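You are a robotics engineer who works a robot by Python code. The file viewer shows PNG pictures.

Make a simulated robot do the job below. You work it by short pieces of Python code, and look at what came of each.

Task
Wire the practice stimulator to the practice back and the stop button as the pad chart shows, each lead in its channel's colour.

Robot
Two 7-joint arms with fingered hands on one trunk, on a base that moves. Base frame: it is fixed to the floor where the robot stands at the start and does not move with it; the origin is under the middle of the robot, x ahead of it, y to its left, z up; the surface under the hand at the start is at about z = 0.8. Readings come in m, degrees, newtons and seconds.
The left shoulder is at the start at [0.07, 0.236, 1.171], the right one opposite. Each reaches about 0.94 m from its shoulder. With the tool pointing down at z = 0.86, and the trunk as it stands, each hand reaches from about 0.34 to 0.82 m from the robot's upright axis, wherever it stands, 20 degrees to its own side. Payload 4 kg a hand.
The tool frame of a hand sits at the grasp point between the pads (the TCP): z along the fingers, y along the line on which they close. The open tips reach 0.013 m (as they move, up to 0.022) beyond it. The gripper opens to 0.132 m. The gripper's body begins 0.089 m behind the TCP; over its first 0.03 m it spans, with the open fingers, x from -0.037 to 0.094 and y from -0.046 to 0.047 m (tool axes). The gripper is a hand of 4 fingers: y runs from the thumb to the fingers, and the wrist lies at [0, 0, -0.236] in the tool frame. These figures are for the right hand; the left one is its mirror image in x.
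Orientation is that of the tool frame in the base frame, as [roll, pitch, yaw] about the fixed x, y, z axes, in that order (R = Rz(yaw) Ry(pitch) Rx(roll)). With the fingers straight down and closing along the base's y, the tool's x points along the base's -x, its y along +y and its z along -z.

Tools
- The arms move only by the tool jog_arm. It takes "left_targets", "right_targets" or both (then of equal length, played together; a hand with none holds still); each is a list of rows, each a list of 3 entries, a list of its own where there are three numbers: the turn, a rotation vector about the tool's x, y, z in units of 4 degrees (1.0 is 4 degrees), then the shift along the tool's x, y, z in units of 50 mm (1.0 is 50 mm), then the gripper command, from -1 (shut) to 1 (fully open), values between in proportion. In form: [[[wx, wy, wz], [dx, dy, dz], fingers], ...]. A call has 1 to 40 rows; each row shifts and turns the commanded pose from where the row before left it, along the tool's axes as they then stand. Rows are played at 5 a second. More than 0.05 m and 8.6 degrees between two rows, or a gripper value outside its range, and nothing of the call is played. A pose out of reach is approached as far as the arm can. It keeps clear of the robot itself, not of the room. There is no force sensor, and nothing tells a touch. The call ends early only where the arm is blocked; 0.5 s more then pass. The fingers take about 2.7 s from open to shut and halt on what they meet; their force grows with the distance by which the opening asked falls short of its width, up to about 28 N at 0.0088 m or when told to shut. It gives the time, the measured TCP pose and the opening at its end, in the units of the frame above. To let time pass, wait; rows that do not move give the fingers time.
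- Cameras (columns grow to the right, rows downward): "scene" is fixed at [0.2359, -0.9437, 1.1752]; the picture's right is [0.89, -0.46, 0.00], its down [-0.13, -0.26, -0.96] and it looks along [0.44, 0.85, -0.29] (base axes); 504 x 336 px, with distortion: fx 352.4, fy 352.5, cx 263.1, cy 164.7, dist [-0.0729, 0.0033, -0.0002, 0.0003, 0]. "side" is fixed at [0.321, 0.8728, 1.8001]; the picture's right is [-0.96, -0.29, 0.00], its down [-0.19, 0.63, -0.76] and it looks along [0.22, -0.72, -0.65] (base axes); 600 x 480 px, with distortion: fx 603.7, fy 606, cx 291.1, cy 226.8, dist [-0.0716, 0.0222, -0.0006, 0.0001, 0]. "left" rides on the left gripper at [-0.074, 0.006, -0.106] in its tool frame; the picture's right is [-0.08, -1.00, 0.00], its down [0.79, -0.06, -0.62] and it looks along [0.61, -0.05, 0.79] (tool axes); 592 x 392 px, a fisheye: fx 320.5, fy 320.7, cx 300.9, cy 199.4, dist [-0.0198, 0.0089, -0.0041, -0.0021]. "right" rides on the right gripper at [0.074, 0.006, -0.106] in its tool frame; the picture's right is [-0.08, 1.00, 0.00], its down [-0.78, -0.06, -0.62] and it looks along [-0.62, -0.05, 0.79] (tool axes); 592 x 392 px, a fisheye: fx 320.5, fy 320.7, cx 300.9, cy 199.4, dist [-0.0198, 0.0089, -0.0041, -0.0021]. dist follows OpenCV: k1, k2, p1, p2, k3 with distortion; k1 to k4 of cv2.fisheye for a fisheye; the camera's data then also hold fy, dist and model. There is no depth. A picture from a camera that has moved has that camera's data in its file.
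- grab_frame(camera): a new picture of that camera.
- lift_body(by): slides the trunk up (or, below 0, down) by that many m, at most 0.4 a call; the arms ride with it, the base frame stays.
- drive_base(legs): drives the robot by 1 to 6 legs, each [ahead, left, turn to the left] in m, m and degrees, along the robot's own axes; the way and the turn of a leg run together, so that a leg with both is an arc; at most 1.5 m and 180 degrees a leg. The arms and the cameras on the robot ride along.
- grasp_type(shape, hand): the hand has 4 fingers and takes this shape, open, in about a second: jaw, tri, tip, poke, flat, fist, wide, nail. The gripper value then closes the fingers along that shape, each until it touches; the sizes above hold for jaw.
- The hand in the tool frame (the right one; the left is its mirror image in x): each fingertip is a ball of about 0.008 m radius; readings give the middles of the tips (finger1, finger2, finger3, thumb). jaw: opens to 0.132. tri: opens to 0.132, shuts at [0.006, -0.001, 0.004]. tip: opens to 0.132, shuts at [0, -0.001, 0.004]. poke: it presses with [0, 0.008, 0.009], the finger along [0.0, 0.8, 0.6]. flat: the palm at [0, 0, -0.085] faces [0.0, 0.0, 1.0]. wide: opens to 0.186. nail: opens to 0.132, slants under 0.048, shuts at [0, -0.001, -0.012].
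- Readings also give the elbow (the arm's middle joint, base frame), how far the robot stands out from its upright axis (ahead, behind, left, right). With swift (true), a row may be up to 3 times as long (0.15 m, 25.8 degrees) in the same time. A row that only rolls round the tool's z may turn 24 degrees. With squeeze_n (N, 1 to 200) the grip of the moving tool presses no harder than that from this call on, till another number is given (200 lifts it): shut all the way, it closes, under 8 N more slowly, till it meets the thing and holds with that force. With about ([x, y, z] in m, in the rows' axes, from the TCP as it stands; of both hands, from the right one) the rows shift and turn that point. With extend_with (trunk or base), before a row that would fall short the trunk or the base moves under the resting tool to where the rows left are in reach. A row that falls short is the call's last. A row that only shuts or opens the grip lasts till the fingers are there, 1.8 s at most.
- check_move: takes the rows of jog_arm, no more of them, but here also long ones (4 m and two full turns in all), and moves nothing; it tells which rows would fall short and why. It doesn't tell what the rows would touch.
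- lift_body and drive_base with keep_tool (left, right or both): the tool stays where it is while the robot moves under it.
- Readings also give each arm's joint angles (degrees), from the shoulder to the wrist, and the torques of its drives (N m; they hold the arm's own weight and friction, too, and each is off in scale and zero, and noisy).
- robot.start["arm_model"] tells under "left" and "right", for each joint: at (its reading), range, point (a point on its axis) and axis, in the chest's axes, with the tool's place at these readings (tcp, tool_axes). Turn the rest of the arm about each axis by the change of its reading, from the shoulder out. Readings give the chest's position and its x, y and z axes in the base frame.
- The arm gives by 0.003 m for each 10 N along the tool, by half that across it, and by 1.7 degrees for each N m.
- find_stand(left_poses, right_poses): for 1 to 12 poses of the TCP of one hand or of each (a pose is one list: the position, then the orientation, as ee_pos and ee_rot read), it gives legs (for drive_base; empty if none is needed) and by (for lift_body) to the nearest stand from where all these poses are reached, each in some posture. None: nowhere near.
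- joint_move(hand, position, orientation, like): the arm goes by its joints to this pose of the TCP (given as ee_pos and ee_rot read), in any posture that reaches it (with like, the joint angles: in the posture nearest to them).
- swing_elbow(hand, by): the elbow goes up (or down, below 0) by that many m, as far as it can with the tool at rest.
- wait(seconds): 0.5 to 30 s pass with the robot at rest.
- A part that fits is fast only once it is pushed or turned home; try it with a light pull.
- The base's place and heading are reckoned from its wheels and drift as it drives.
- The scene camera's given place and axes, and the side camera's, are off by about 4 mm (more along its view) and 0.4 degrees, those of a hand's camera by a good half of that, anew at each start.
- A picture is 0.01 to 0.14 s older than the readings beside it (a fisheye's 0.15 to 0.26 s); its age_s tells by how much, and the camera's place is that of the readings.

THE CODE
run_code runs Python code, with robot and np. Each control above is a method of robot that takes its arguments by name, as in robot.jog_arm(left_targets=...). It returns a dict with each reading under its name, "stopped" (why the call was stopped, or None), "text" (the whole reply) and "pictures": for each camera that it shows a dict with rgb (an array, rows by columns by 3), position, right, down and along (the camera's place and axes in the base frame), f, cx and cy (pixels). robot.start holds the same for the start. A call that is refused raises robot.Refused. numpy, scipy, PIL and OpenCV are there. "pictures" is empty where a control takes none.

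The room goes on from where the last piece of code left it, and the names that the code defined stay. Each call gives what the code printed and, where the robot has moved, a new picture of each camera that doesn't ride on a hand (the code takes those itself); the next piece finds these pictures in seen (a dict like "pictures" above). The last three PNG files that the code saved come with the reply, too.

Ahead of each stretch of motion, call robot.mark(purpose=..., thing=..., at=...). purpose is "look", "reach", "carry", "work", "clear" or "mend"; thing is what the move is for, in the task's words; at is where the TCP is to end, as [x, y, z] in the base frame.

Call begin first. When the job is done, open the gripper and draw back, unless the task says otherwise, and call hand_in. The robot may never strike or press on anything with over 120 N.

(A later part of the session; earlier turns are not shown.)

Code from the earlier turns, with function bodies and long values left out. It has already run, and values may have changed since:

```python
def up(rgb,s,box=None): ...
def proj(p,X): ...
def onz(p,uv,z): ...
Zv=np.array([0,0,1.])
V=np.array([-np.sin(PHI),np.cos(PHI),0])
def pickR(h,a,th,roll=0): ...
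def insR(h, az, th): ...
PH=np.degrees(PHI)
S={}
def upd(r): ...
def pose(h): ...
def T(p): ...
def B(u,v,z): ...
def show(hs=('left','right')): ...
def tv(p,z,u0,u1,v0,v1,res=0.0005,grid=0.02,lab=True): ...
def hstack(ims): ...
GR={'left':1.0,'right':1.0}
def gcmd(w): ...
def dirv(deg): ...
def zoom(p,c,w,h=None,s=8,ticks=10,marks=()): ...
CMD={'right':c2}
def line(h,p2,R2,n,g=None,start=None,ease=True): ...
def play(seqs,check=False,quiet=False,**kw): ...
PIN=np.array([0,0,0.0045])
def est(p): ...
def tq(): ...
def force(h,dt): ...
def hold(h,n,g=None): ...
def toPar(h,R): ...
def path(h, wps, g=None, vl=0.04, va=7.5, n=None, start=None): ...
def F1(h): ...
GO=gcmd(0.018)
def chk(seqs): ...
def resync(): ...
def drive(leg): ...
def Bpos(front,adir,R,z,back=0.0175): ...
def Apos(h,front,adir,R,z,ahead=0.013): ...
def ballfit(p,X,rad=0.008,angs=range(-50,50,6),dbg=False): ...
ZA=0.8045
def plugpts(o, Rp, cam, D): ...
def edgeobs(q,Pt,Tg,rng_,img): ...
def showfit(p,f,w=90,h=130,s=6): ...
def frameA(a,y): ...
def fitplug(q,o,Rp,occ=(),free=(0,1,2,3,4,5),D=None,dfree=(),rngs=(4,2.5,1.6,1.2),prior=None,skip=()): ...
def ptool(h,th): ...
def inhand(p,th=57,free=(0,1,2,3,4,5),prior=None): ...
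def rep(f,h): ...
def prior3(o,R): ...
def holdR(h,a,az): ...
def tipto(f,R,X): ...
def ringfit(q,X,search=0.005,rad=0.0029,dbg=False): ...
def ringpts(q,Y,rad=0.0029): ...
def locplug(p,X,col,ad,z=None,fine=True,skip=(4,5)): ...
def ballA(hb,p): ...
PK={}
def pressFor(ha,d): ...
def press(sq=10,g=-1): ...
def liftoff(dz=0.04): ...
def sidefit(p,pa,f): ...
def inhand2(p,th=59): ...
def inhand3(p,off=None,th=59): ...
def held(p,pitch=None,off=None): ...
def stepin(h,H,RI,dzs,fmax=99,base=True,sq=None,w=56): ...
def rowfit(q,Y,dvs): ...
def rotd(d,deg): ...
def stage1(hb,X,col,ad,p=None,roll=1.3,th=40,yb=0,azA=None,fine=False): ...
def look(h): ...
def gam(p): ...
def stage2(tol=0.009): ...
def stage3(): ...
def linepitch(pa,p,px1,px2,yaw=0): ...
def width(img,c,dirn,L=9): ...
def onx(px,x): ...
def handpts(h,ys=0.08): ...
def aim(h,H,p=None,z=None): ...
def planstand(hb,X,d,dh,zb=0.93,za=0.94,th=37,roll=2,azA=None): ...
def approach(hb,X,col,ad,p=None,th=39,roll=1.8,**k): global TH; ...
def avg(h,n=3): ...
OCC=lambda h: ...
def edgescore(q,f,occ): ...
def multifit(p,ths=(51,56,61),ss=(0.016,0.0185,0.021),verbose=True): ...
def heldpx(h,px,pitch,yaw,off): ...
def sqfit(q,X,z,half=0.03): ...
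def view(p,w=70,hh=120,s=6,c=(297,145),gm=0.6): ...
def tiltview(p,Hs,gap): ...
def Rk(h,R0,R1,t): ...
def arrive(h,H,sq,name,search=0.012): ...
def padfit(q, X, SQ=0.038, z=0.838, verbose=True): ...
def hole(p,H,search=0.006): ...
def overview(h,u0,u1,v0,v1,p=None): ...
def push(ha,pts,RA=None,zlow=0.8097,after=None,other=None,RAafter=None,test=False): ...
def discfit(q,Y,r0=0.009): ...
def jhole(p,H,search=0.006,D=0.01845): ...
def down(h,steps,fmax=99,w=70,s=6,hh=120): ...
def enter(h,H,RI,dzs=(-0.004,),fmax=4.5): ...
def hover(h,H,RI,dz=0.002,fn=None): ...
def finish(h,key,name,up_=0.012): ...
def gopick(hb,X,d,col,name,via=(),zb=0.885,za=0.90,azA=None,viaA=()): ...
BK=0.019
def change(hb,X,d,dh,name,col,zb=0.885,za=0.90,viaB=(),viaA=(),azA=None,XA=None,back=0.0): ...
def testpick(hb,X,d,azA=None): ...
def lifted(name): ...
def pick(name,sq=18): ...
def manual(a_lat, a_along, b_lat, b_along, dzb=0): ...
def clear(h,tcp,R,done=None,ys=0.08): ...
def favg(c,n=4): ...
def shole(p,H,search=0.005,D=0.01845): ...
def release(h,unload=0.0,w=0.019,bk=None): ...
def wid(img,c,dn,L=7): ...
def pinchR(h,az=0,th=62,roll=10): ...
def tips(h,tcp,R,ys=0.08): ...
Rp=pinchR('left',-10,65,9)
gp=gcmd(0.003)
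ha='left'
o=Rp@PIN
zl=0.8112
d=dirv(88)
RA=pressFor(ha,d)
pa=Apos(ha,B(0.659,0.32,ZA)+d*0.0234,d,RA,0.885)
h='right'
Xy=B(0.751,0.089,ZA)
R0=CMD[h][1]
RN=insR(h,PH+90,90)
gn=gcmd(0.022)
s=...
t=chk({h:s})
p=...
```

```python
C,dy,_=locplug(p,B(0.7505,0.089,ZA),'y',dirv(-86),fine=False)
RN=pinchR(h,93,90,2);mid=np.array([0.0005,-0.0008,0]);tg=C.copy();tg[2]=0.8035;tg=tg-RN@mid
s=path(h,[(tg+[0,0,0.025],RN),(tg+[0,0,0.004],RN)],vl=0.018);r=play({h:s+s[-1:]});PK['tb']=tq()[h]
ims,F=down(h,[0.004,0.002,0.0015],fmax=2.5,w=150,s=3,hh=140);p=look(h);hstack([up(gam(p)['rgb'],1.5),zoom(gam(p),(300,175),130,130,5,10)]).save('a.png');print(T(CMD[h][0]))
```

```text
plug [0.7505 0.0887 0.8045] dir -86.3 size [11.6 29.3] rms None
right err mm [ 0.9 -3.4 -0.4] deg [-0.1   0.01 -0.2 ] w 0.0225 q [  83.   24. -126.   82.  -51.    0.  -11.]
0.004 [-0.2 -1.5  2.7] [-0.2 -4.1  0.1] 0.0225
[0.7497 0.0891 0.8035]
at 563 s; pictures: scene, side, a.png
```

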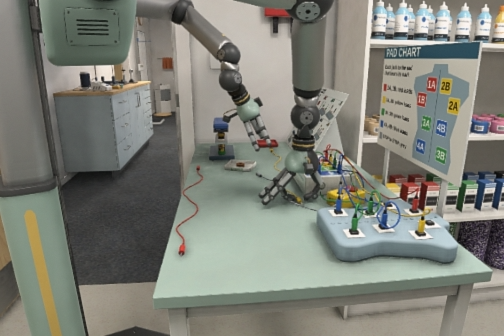

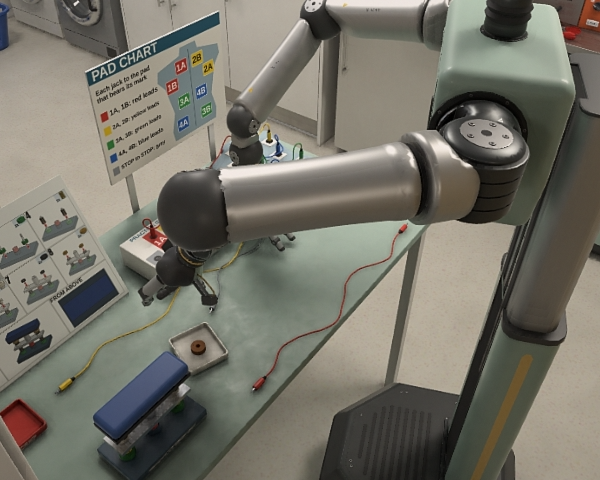

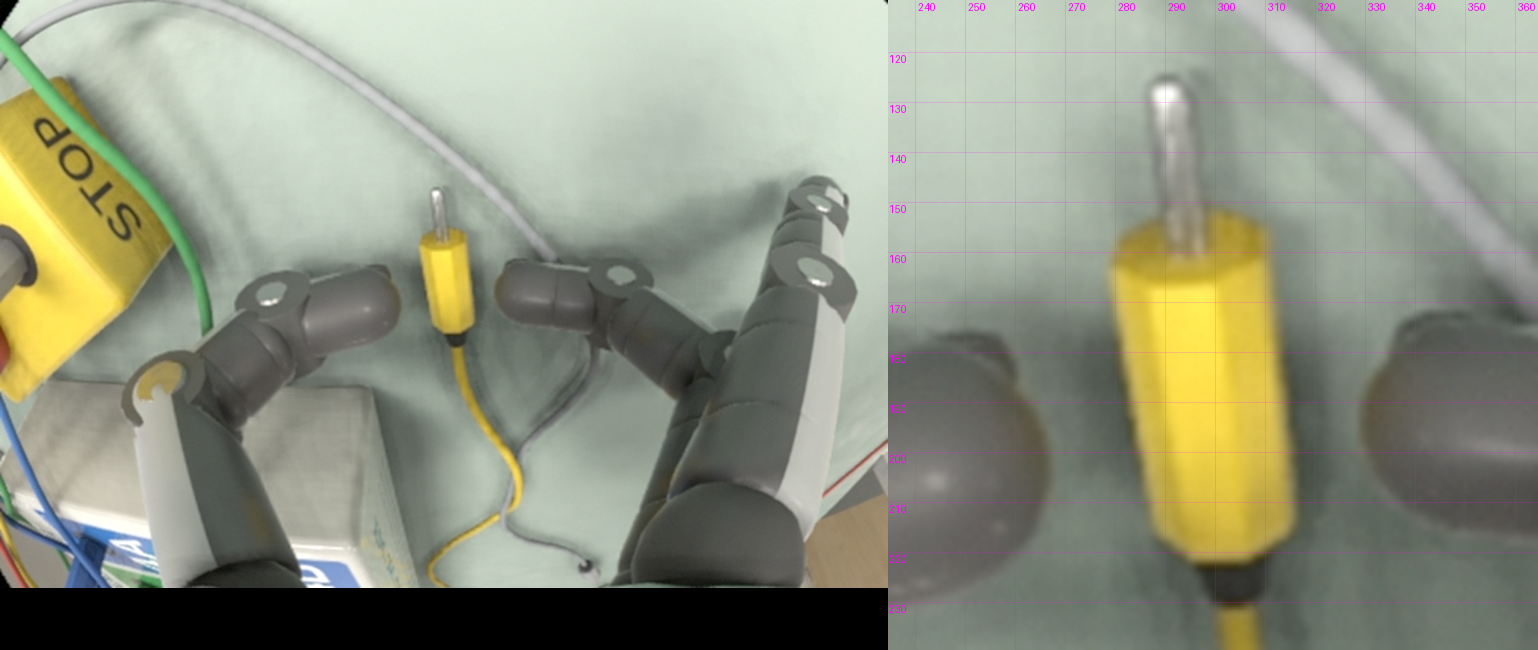

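```python
ims,F=down(h,[V*0.004-Zv*0.004,0.002,0.0015,0.0015],fmax=5.5,w=150,s=3,hh=140);p=look(h);hstack([up(gam(p)['rgb'],1.5),zoom(gam(p),(300,175),130,130,5,10)]).save('a.png');print(T(CMD[h][0]),S['right_fingertips'])
```

```text
[ 0.0014  0.0037 -0.004 ] [-0.1 -0.9  1.2] [ 0.1 -2.5 -0.7] 0.0225
0.002 [ 0.1 -0.5  2.4] [-0.  -3.4 -0. ] 0.0225
0.0015 [ 1.1 -0.1  2.3] [ 0.5 -3.   1.6] 0.0225
0.0015 [ 2.6 -0.7  6.1] [ 1.4 -3.2  3. ] 0.0221
[0.7497 0.0931 0.7945] [[0.0223, 0.0991, -0.0097], [0.0005, 0.019, -0.0111], [-0.0236, 0.1014, -0.0113], [-0.0007, -0.0198, -0.0131]]
at 565 s; pictures: scene, side, a.png
```

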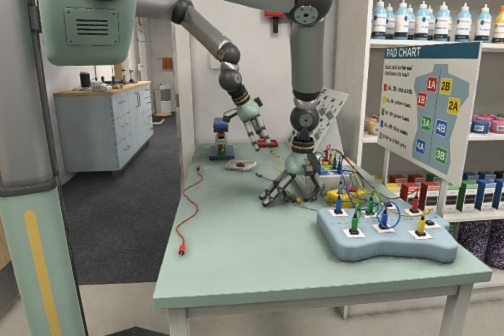

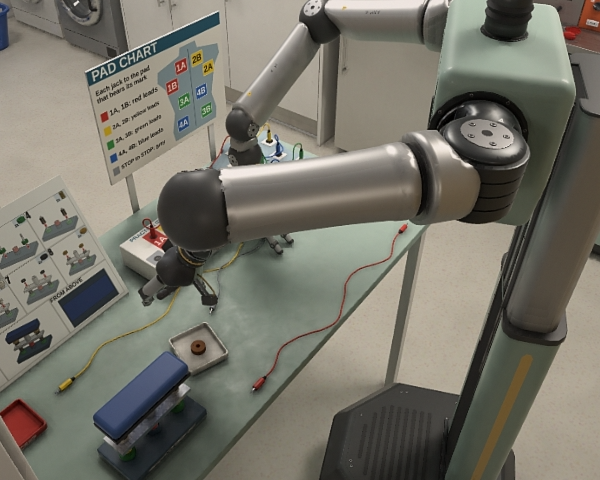

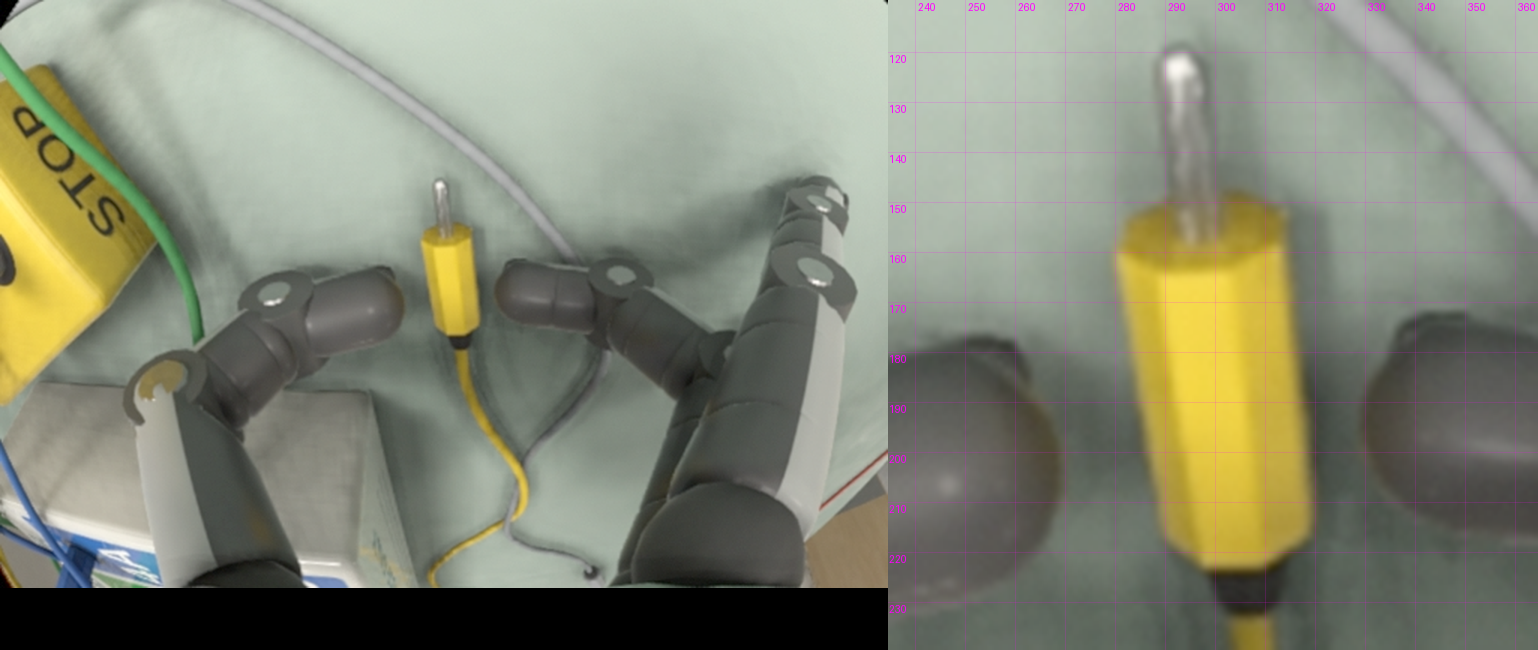

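```python
p0=CMD[h][0]+[0,0,0.0008]
r=play({h:[(p0,RN,-1)]*2},squeeze_n=5);r=play({h:hold(h,3)});print(S['right_fingertips']);p=look(h);im1=zoom(gam(p),(300,175),130,130,4,10)
if S['right_grip_width']>0.004:
    robot.mark(purpose='carry',thing='yellow lead 2B',at=B(0.645,0.045,0.80).round(3).tolist())
    s=line(h,p0+[0,0,0.032],RN,4,-1,ease=False);r=play({h:s+s[-1:]})
p=look(h);hstack([im1,up(gam(p)['rgb'],1.5)]).save('a.png')
sc=favg('scene');zoom(gam(sc),proj(sc,B(0.73,0.085,0.83)),80,60,9,10).save('b.png')
```

```text
right err mm [-1.  -3.1  0.9] deg [-0.5   0.01 -0.2 ] w 0.0079 q [  82.   23. -126.   80.  -51.    1.  -11.]
right err mm [-1.1 -3.1  1.1] deg [-0.9   0.01 -0.2 ] w 0.0074 q [  82.   23. -126.   80.  -51.    2.  -12.]
[[0.0241, 0.092, -0.0043], [0.0, 0.0103, -0.011], [-0.023, 0.0933, -0.0051], [0.0008, -0.0148, -0.0131]]
right err mm [ 1.2 -3.8 -0.1] deg [ 0.1   0.11 -0.2 ] w 0.0074 q [  85.   25. -124.   85.  -54.    0.  -10.]
at 569 s; pictures: scene, side, a.png, b.png
```

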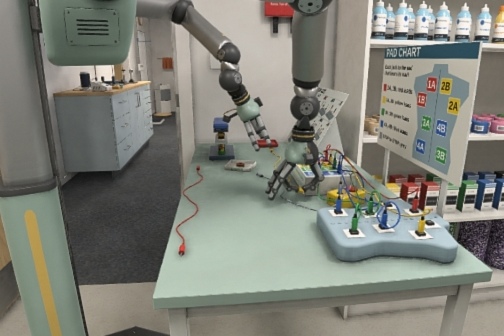

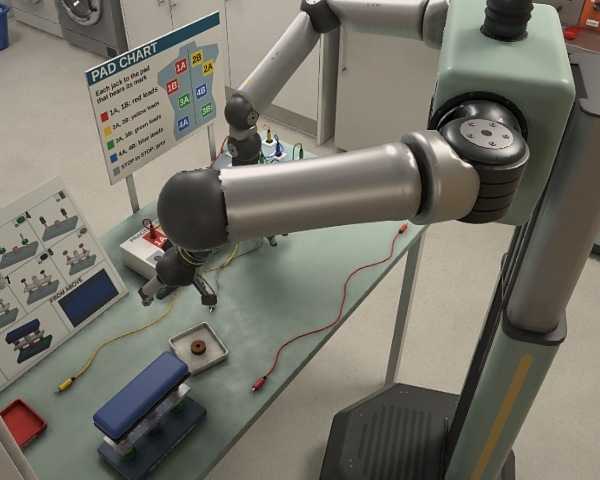

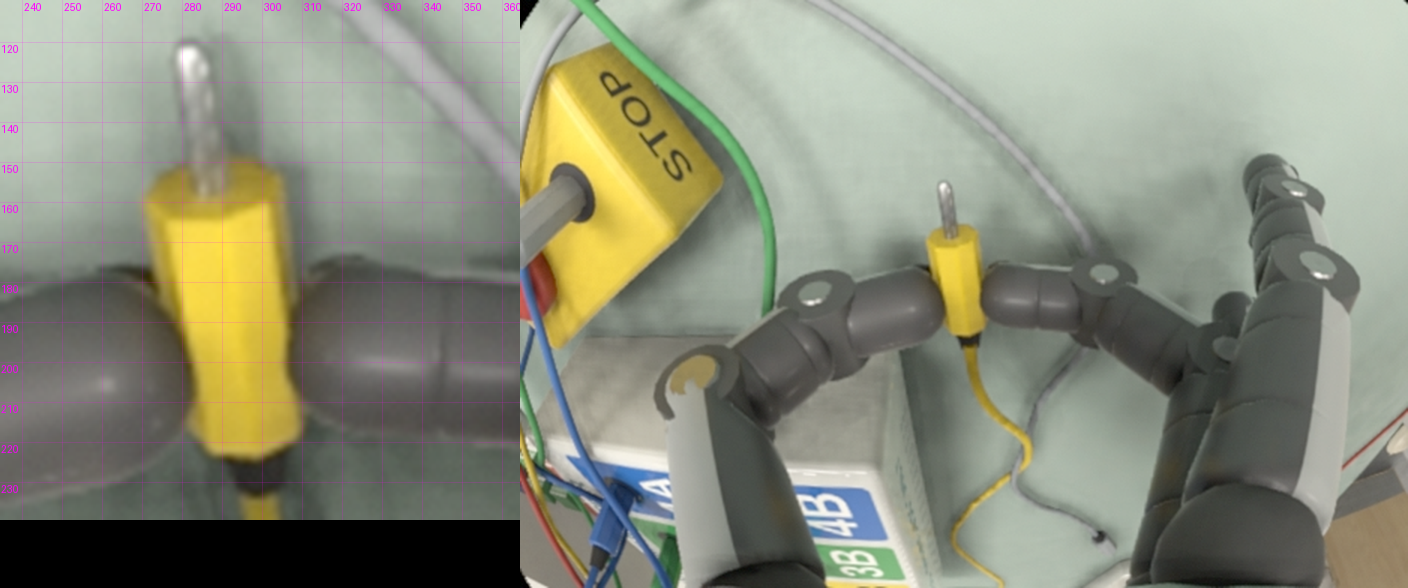

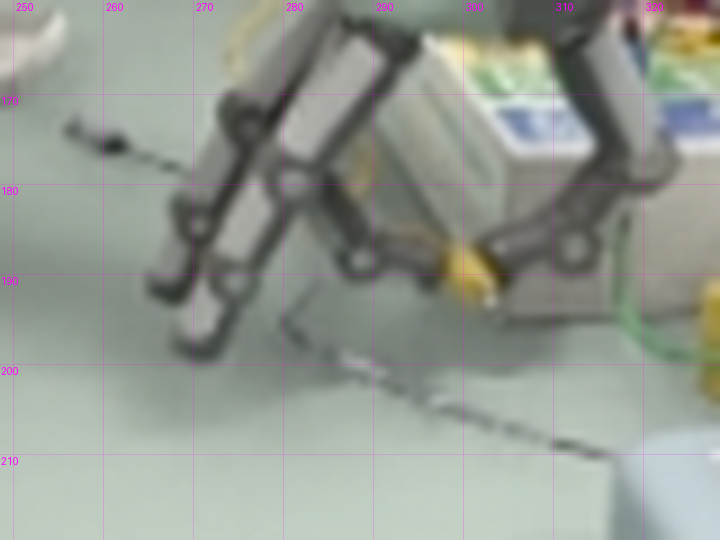

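```python
print(S['right_fingertips'])
R2=pinchR(h,86,90,10);mid=np.array([0.0005,-0.002,-0.008])
e=B(0.63,0.047,0.8075)-R2@mid
s=path(h,[(B(0.69,0.075,0.835),Rk(h,RN,R2,0.7),-1),(e+[0,0,0.014],R2,-1),(e,R2,-1)],vl=0.02);t=chk({h:s});print(len(s),t,T(e),T(e+R2@np.array([0.023,0.08,0.004])))
if t.startswith('every'):
    r=play({h:s+s[-1:]})
    robot.mark(purpose='clear',thing='yellow lead 2B',at=(e+[0,0,0.07]).round(3).tolist())
    g=gcmd(0.022);r=play({h:[(e,R2,g)]*2+line(h,e+[0,0,0.075],R2,4,g,start=(e,R2))},squeeze_n=18)
    p=avg(h);hstack([up(gam(p)['rgb'],1.5),tv(est(p),0.8045,0.54,0.80,-0.02,0.36,0.0005,0.02)]).save('a.png')
```

```text
[[0.0234, 0.0822, 0.0018], [0.0, 0.0103, -0.011], [-0.0222, 0.0822, 0.0014], [0.0008, -0.0148, -0.0131]]
10 every row is in reach [0.6267 0.0477 0.8   ] [0.5458 0.0303 0.8099]
right err mm [ 0.2 -4.6 -0.9] deg [-0.1   0.2   0.03] w 0.0073 q [  79.   33. -125.  101.  -51.   -6.    2.]
right err mm [ 0.5 -4.5  0.1] deg [-0.1   0.21 -0.06] w 0.0221 q [  89.   36. -123.  112.  -58.   -2.    9.]
at 574 s; pictures: scene, side, a.png
```

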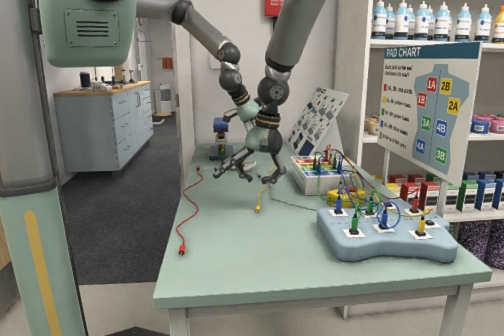

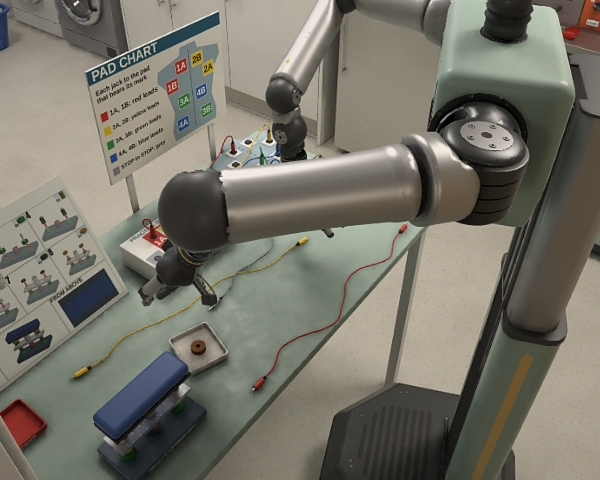

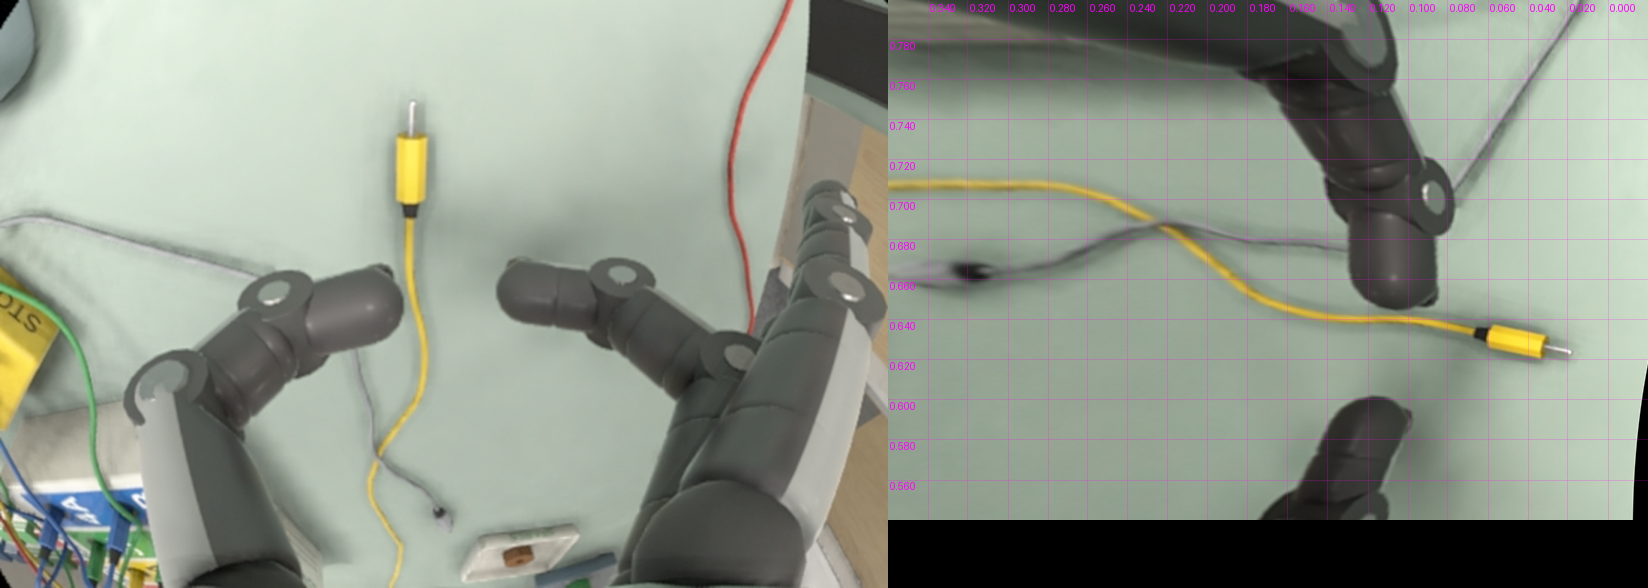

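```python
robot.mark(purpose='reach',thing='grey lead',at=B(0.662,0.32,0.815).round(3).tolist())
r=upd(robot.grasp_type(shape='tip',hand='right'));GR['right']=1
X=B(0.661,0.327,ZA);d=dirv(100)
res=gopick('right',X,d,'k','grey lead',via=[(B(0.63,0.15,0.90),0.55)])
if res: p=res[0]
```

```text
24 every row is in reach
left err mm [-1.7 -0.3  0.3] deg [ 0.1   0.3  -0.13] w 0.0169 q [  93.   30. -122.  107.  -63.  -41.   58.]
right err mm [ 0.6 -3.6  0. ] deg [ 0.14 -0.08 -0.04] w 0.0182 q [ 61.  27. -90.  91. -38. -11. 150.]
 plug [0.661  0.327  0.8045] dir 100.0 size [11. 27.] rms None
at 581 s; pictures: scene, side, a.png
```

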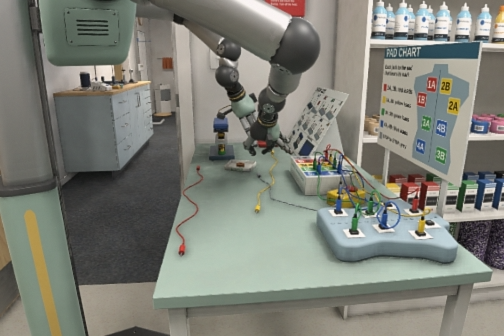

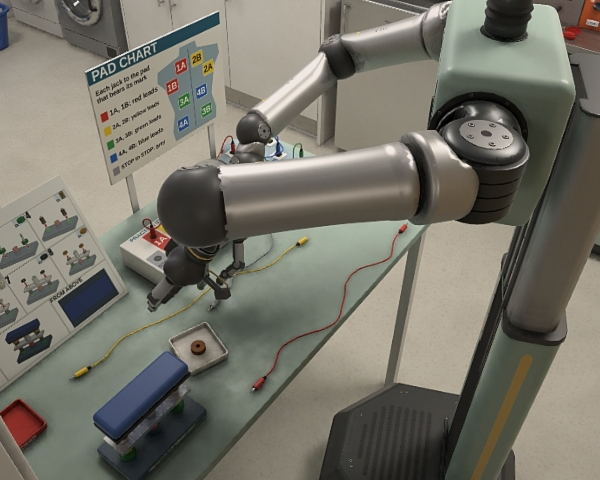

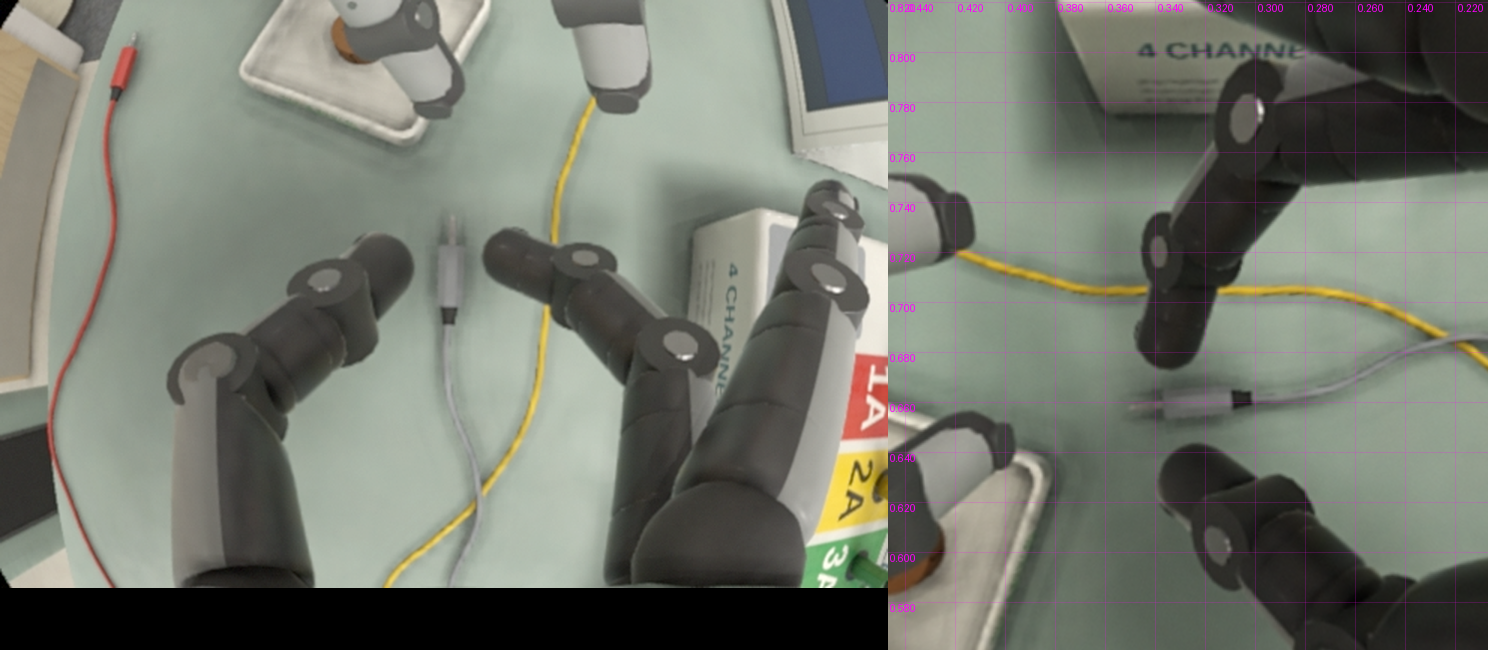

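```python
hb='right';p=avg(hb,4);C,d2,ff=locplug(p,B(0.6597,0.3235,ZA),'k',dirv(94));im0=showfit(est(p),ff,70,110,5)
t=testpick(hb,C,d2);print(t)
if t.startswith('every') and np.linalg.norm(C-B(0.6597,0.3235,ZA))<0.003:
    TH=39;PK.pop('off',None);ok=stage1(hb,C,'given',d2,p=p,roll=1.8,th=39);print(ok);PK['col']='k'
    p=avg(hb,4);C2,d3,ff=locplug(p,C,'k',d2);hstack([im0,showfit(est(gam(p)),ff,70,110,5)]).save('b.png')
else: im0.save('b.png')
```

```text
plug [0.6606 0.323  0.8045] dir 93.9 size [11. 27.] rms 0.33
every row is in reach
True
 plug [0.6607 0.3218 0.8045] dir 96.9 size [11. 27.] rms 0.55
at 583 s; pictures: scene, side, b.png
```

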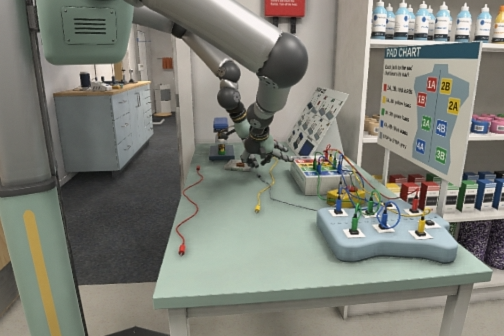

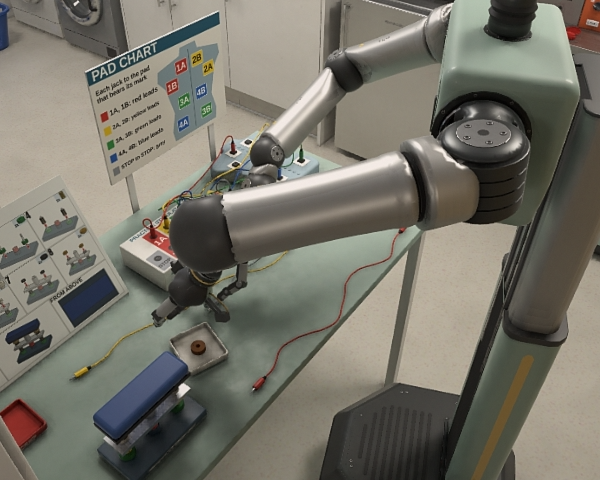

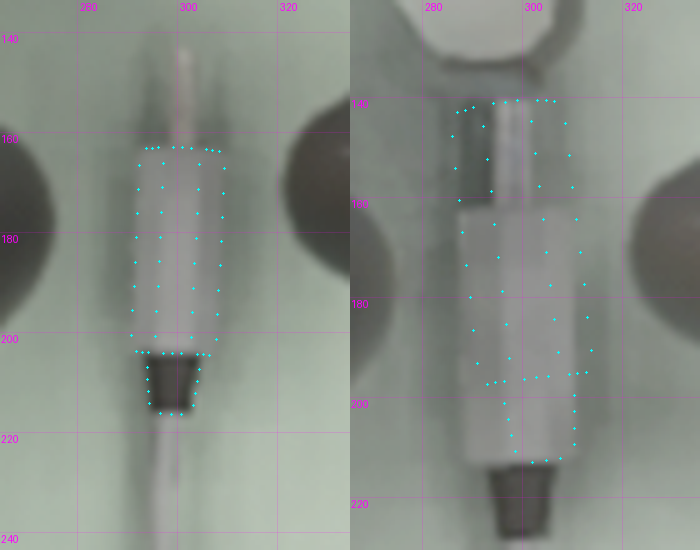

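```python
upd(robot.wait(seconds=0.5));show()
print(T(CMD['right'][0]),T(CMD['left'][0]))
p=avg(hb,4);C2,d3,ff=locplug(p,C,'k',d2);showfit(est(gam(p)),ff,90,150,5).save('b.png')
print({k:(T(v).round(4) if isinstance(v,np.ndarray) and v.shape==(3,) else None) for k,v in PK.items()})
```

```text
left uvz [0.6737 0.447  0.867 ] rot [-157.5, -26.8, -26.8] w 0.0169 q [83.4, 28.2, -123.7, 97.8, -47.5, -44.4, 41.0]
right uvz [0.6598 0.3191 0.8493] rot [169.9, -38.0, 81.4] w 0.0182 q [55.9, 26.0, -92.3, 90.1, -28.6, -20.9, 144.8]
t 583.0 base [0.206, -0.0274, 2.3] chest [0.2001 0.0484 1.3599]
[0.661  0.3146 0.8335] [0.6781 0.4468 0.8651]
 plug [0.6596 0.3223 0.8045] dir 97.1 size [11. 27.] rms 0.48
{'hb': None, 'ha': None, 'C': array([0.6606, 0.323 , 0.8045]), 'd': array([-0.0677,  0.9977,  0.    ]), 'col': None, 'RB': None, 'RA': None, 'roll': None, 'offA': array([0., 0., 0.]), 'b': array([0.5056, 0.2761, 0.8137]), 'a': array([0.51  , 0.4061, 0.8536]), 'im': None, 'pitch': None, 'tb': None, 'name': None, 'th': None, 'yb': None, 'F': array([-0.3038,  0.527 , -0.4   ]), 'grip0': None, 'pB': None, 'pA': None}
at 583 s; pictures: scene, side, b.png
```

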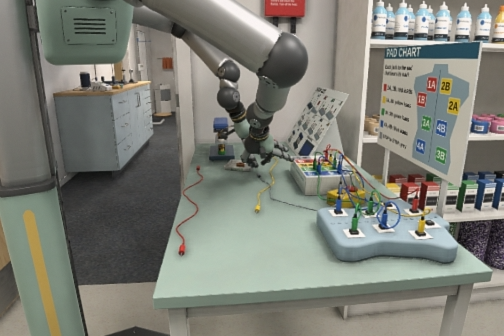

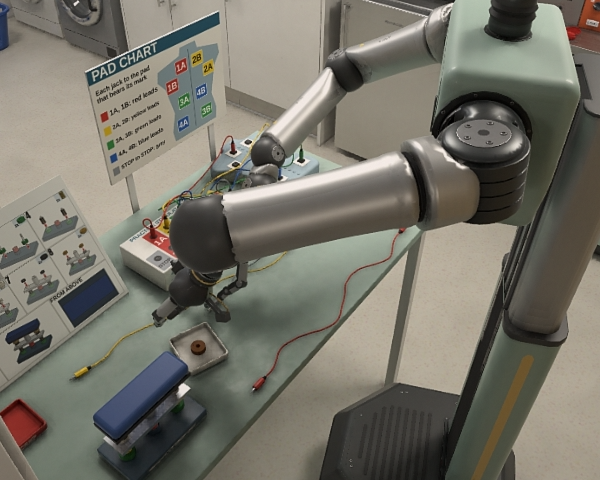

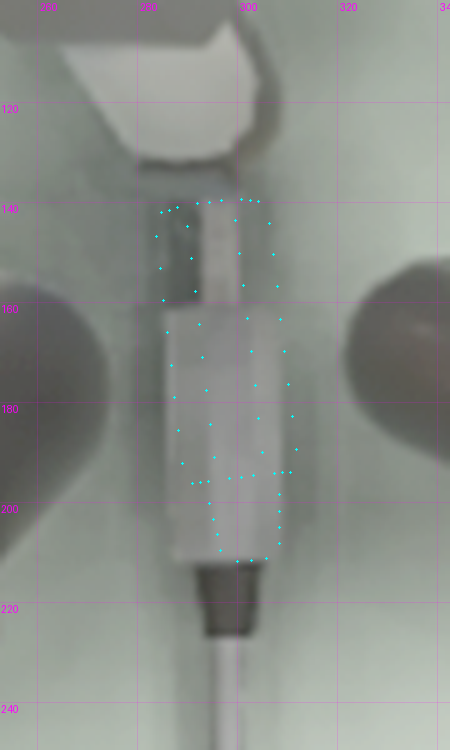

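```python
print(S['right_fingertips'],S['right_joint torques'])
P_,R_=pose('right')
for x in S['right_fingertips']: print(T(P_+R_@np.array(x)).round(3))
p=avg('right',3);pl=avg('left',3);hstack([up(gam(p)['rgb'],1.4),up(gam(pl)['rgb'],1.4)]).save('a.png')
sc=favg('scene');zoom(gam(sc),proj(sc,B(0.72,0.32,0.87)),90,80,9,10).save('b.png')
```

```text
[[0.0235, 0.1015, -0.0123], [0.0, 0.0167, 0.0051], [-0.0235, 0.1066, -0.0168], [0.0001, -0.0186, 0.0036]] [5.31, 10.27, -3.2, -5.46, -3.49, -1.4, 2.56]
[0.755 0.339 0.887]
[0.677 0.324 0.848]
[0.768 0.301 0.863]
[0.642 0.32  0.844]
at 583 s; pictures: a.png, b.png
```

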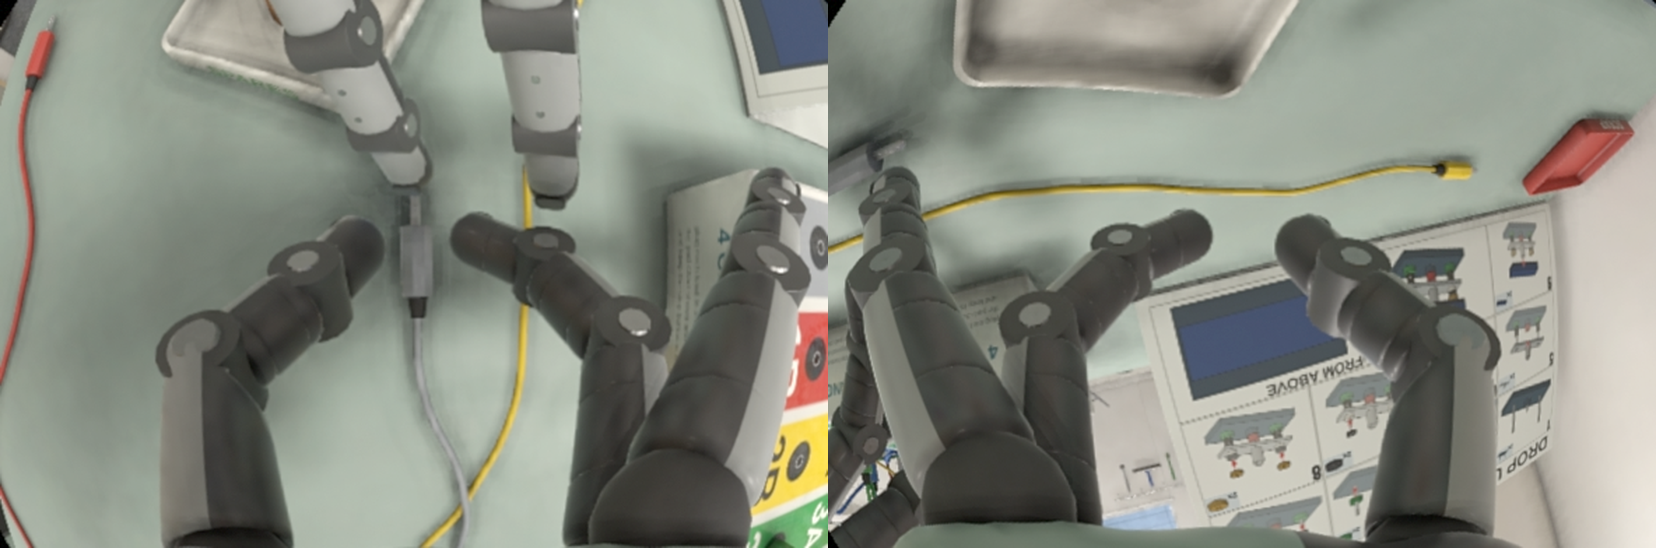

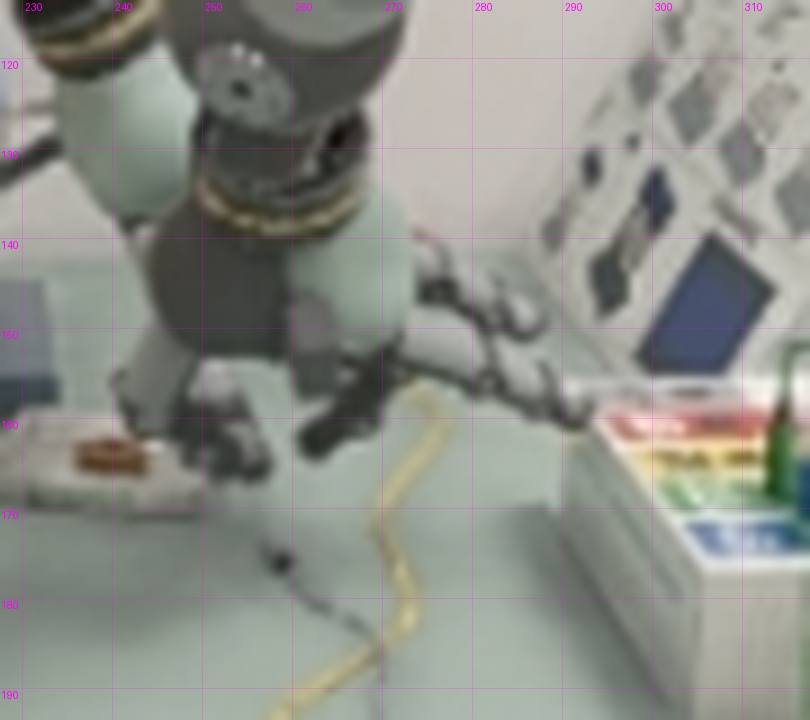

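```python
hb='right';RB=PK['RB'];d=PK['d'];fr=PK['C']+d*0.0134;lat=np.cross(d,Zv)
tq0=tq()[hb].copy()
b1=Bpos(fr,d,RB,0.853,0.017)-lat*0.013
robot.mark(purpose='mend',thing='grey lead',at=b1.round(3).tolist())
g=gcmd(0.045);s=line(hb,CMD[hb][0]+[0,0,0.02]-lat*0.003,RB,2,g,ease=False);s+=line(hb,b1,RB,2,g,start=s[-1])
r=play({hb:s+s[-1:]*2});print('was pressing with',force(hb,tq0-tq()[hb]),S['right_fingertips'])
p=avg(hb,4);C2,d3,ff=locplug(p,PK['C'],'k',d);hstack([up(gam(p)['rgb'],1.4),showfit(est(gam(p)),ff,90,130,4)]).save('a.png')
import dis
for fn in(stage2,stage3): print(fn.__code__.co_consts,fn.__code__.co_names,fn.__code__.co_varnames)
```

```text
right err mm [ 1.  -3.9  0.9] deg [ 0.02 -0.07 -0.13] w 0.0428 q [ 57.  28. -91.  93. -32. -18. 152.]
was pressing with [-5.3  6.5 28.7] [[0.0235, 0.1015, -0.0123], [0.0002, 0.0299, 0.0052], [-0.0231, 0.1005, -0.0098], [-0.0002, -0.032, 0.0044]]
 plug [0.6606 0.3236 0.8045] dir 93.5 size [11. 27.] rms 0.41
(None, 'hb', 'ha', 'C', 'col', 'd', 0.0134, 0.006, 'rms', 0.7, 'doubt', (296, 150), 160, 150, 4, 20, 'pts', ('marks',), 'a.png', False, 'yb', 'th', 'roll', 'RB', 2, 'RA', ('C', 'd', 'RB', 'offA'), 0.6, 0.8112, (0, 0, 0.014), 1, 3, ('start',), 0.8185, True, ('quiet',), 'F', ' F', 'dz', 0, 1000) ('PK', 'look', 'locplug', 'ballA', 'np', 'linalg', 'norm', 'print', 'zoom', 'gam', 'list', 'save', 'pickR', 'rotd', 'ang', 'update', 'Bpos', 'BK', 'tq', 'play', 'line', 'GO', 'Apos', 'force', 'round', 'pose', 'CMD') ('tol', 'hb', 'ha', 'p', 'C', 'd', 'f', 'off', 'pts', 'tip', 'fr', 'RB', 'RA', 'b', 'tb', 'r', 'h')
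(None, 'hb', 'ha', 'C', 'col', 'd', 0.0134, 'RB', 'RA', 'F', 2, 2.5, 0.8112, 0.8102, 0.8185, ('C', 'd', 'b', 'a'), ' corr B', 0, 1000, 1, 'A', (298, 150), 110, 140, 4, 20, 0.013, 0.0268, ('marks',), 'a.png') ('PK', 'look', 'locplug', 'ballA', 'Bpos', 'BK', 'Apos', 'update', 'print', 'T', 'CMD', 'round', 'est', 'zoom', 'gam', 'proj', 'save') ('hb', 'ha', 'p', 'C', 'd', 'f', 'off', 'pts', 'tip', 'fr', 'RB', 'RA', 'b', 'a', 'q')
at 585 s; pictures: scene, side, a.png
```

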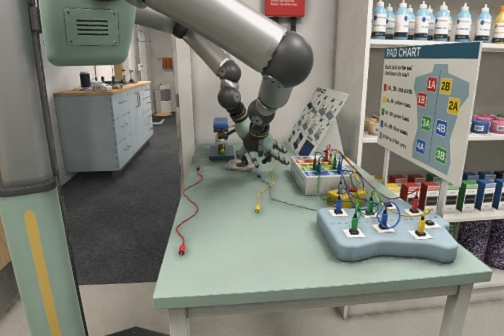

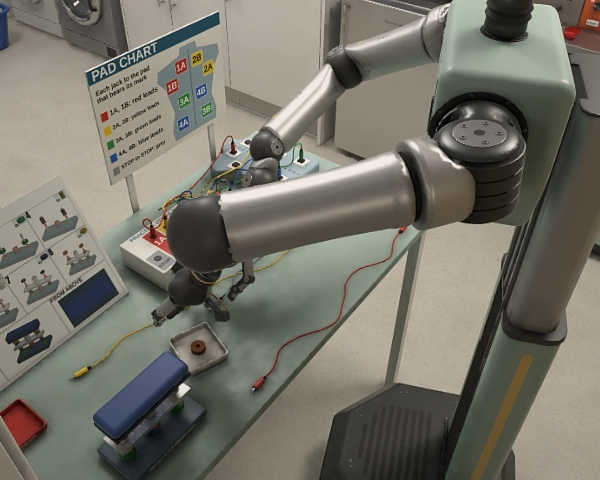

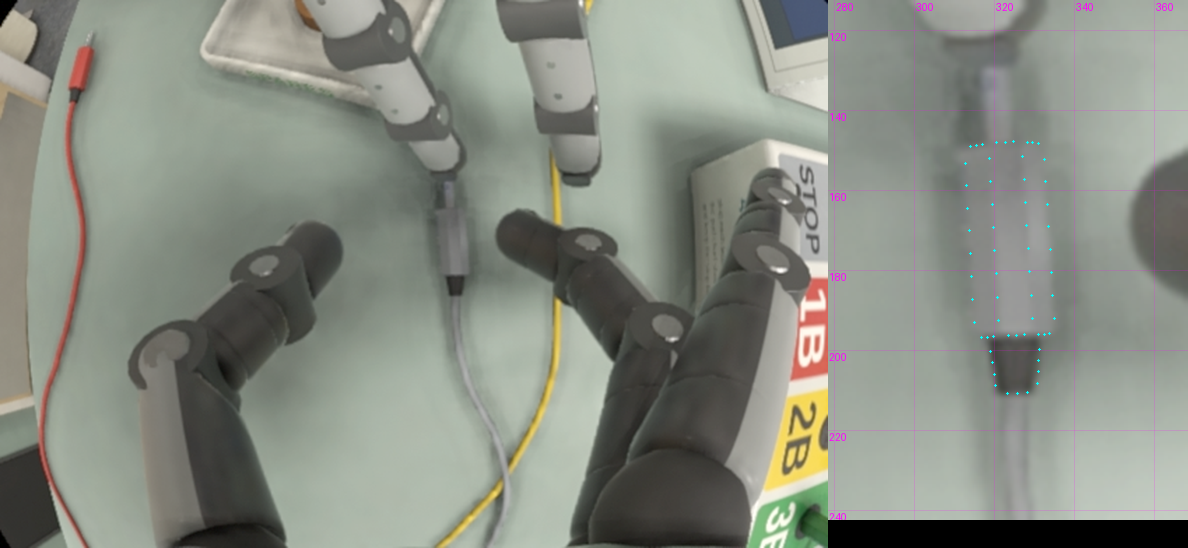

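```python
fr=C2+d3*0.0134;b2=Bpos(fr,d,RB,0.8112,0.018)-lat*0.013
robot.mark(purpose='reach',thing='grey lead',at=b2.round(3).tolist())
tb=tq()[hb].copy()
s=path(hb,[(b2,RB,g)],vl=0.016);r=play({hb:s+s[-1:]});F=force(hb,tq()[hb]-tb);print(F)
if F[2]<10:
    s=[(b2,RB,gcmd(w)) for w in(0.036,0.030,0.024)]+[(b2,RB,GO)]*3+line(hb,b2+lat*0.0045+[0,0,0.002],RB,1,GO,start=(b2,RB))
    r=play({hb:s+s[-1:]*2});print(S['right_fingertips'])
p=avg(hb,4);C4,d4,ff=locplug(p,C2-lat*0.008,'k',d3);hstack([up(gam(p)['rgb'],1.4),showfit(est(gam(p)),ff,90,130,4)]).save('a.png')
```

```text
right err mm [ 0.2 -4.1  0.6] deg [ 0.05  0.02 -0.05] w 0.0429 q [ 53.  26. -92.  86. -28. -16. 146.]
[-0.2 -1.   4.2]
right err mm [-0.1 -3.4  1.3] deg [ 0.02 -0.17 -0.13] w 0.0187 q [ 53.  25. -92.  86. -28. -16. 146.]
[[0.0236, 0.1032, -0.012], [0.0004, 0.0172, 0.0046], [-0.0223, 0.1013, -0.0104], [-0.0003, -0.0192, 0.0041]]
 plug [0.6534 0.3241 0.8045] dir 91.4 size [11. 27.] rms 0.44
at 589 s; pictures: scene, side, a.png
```

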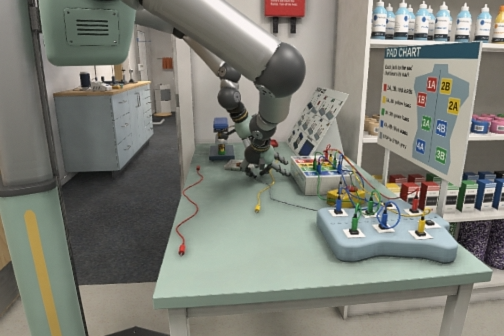

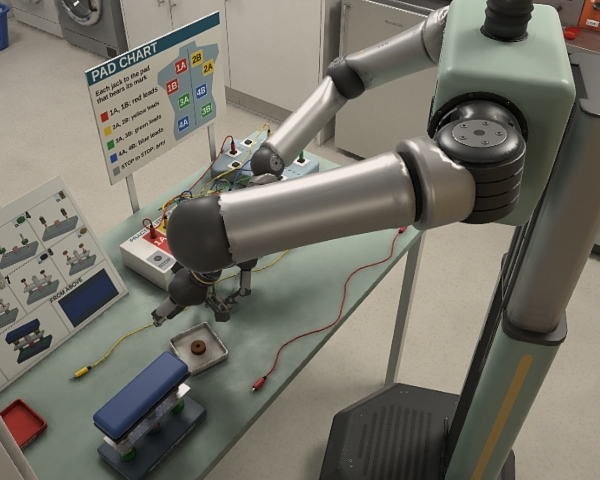

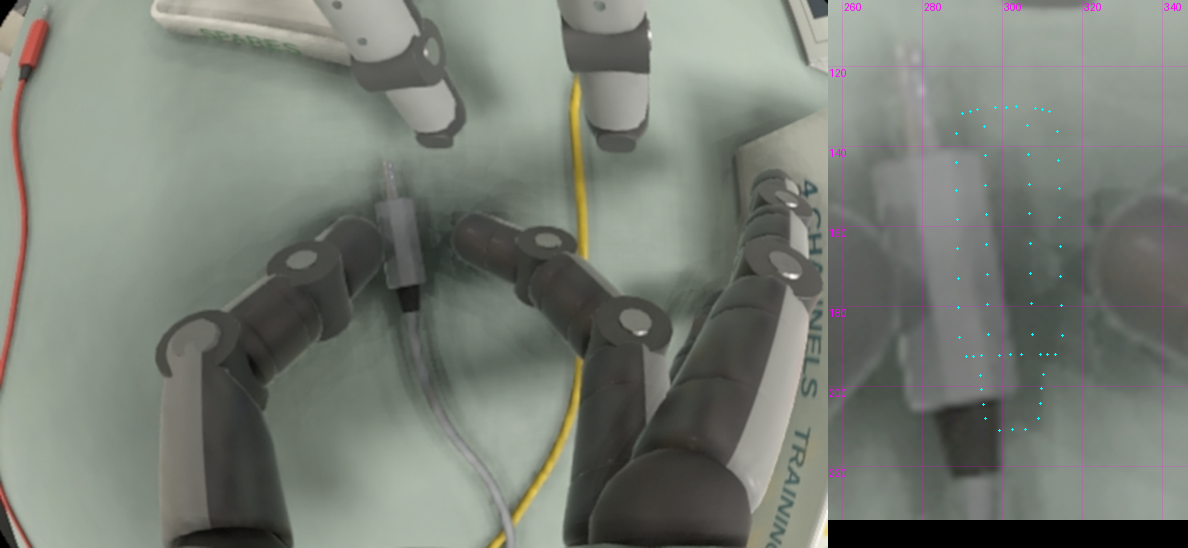

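```python
q=est(p);A_=onz(q,np.array([281.0,143.5]),ZA);B_=onz(q,np.array([289.5,202.5]),ZA);dd=A_-B_;dd/=np.linalg.norm(dd);print(T(A_),T(B_))
C4,d4,ff=locplug(p,(A_+B_)/2,'k',dd);showfit(est(gam(p)),ff,90,130,6).save('a.png')
print(T(Bpos(C4+d4*0.0134,d4,pickR(hb,d4,39,1.8),0.8112,BK)-CMD[hb][0])*1000)
```

```text
[0.644  0.3327 0.8045] [0.6481 0.3063 0.8045]
 plug [0.647  0.3189 0.8045] dir 98.2 size [11. 27.] rms 0.55
[-4.5202 -5.0314 -2.0017]
at 589 s; pictures: a.png
```

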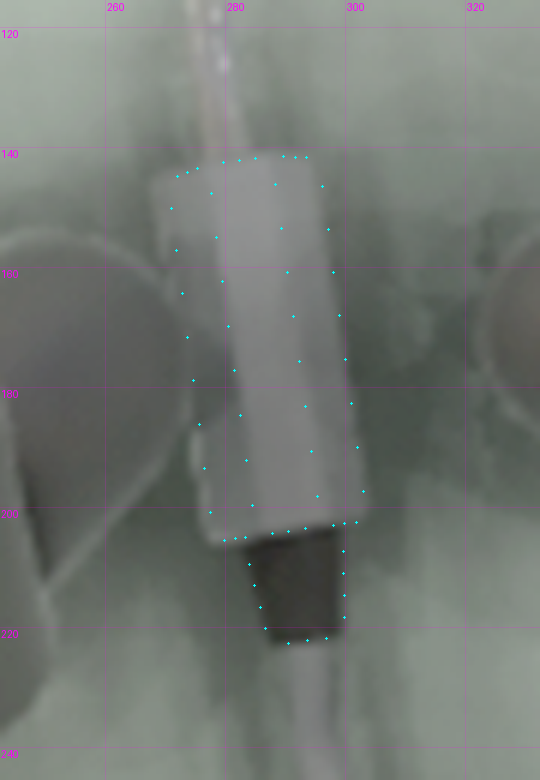

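```python
ha='left';d=d4;fr=C4+d*0.0134-np.cross(d,Zv)*0.001;RB=pickR(hb,d,39,1.8);RA=PK['RA']
b=Bpos(fr,d,RB,0.8112,BK);a=Apos(ha,fr,d,RA,0.8215)
print(tips(ha,a,RA,0.10))
r=play({hb:line(hb,b,RB,2,GO)+[(b,RB,GO)]*3,ha:line(ha,a,RA,3,GO)+[(a,RA,GO)]*2})
p=avg(hb,4);C5,d5,ff=locplug(p,C4,'k',d4);hstack([up(gam(p)['rgb'],1.4),showfit(est(gam(p)),ff,90,150,4)]).save('a.png')
```

```text
thumb [0.663 0.456 0.858]; f2 [0.665 0.434 0.849]; spare_lo [0.649 0.352 0.81 ]; spare_hi [0.69  0.347 0.83 ]; cam [0.549 0.409 0.91 ]
right err mm [ 1.5 -5.1  1.7] deg [ 0.16 -0.17 -0.06] w 0.0193 q [ 55.  26. -94.  85. -29. -12. 144.]
left err mm [-0.9 -2.   1.3] deg [ 0.15  0.35 -0.26] w 0.0169 q [  82.   29. -124.  100.  -48.  -47.   42.]
 plug [0.6452 0.3194 0.8045] dir 98.8 size [11. 27.] rms 0.32
at 590 s; pictures: scene, side, a.png
```

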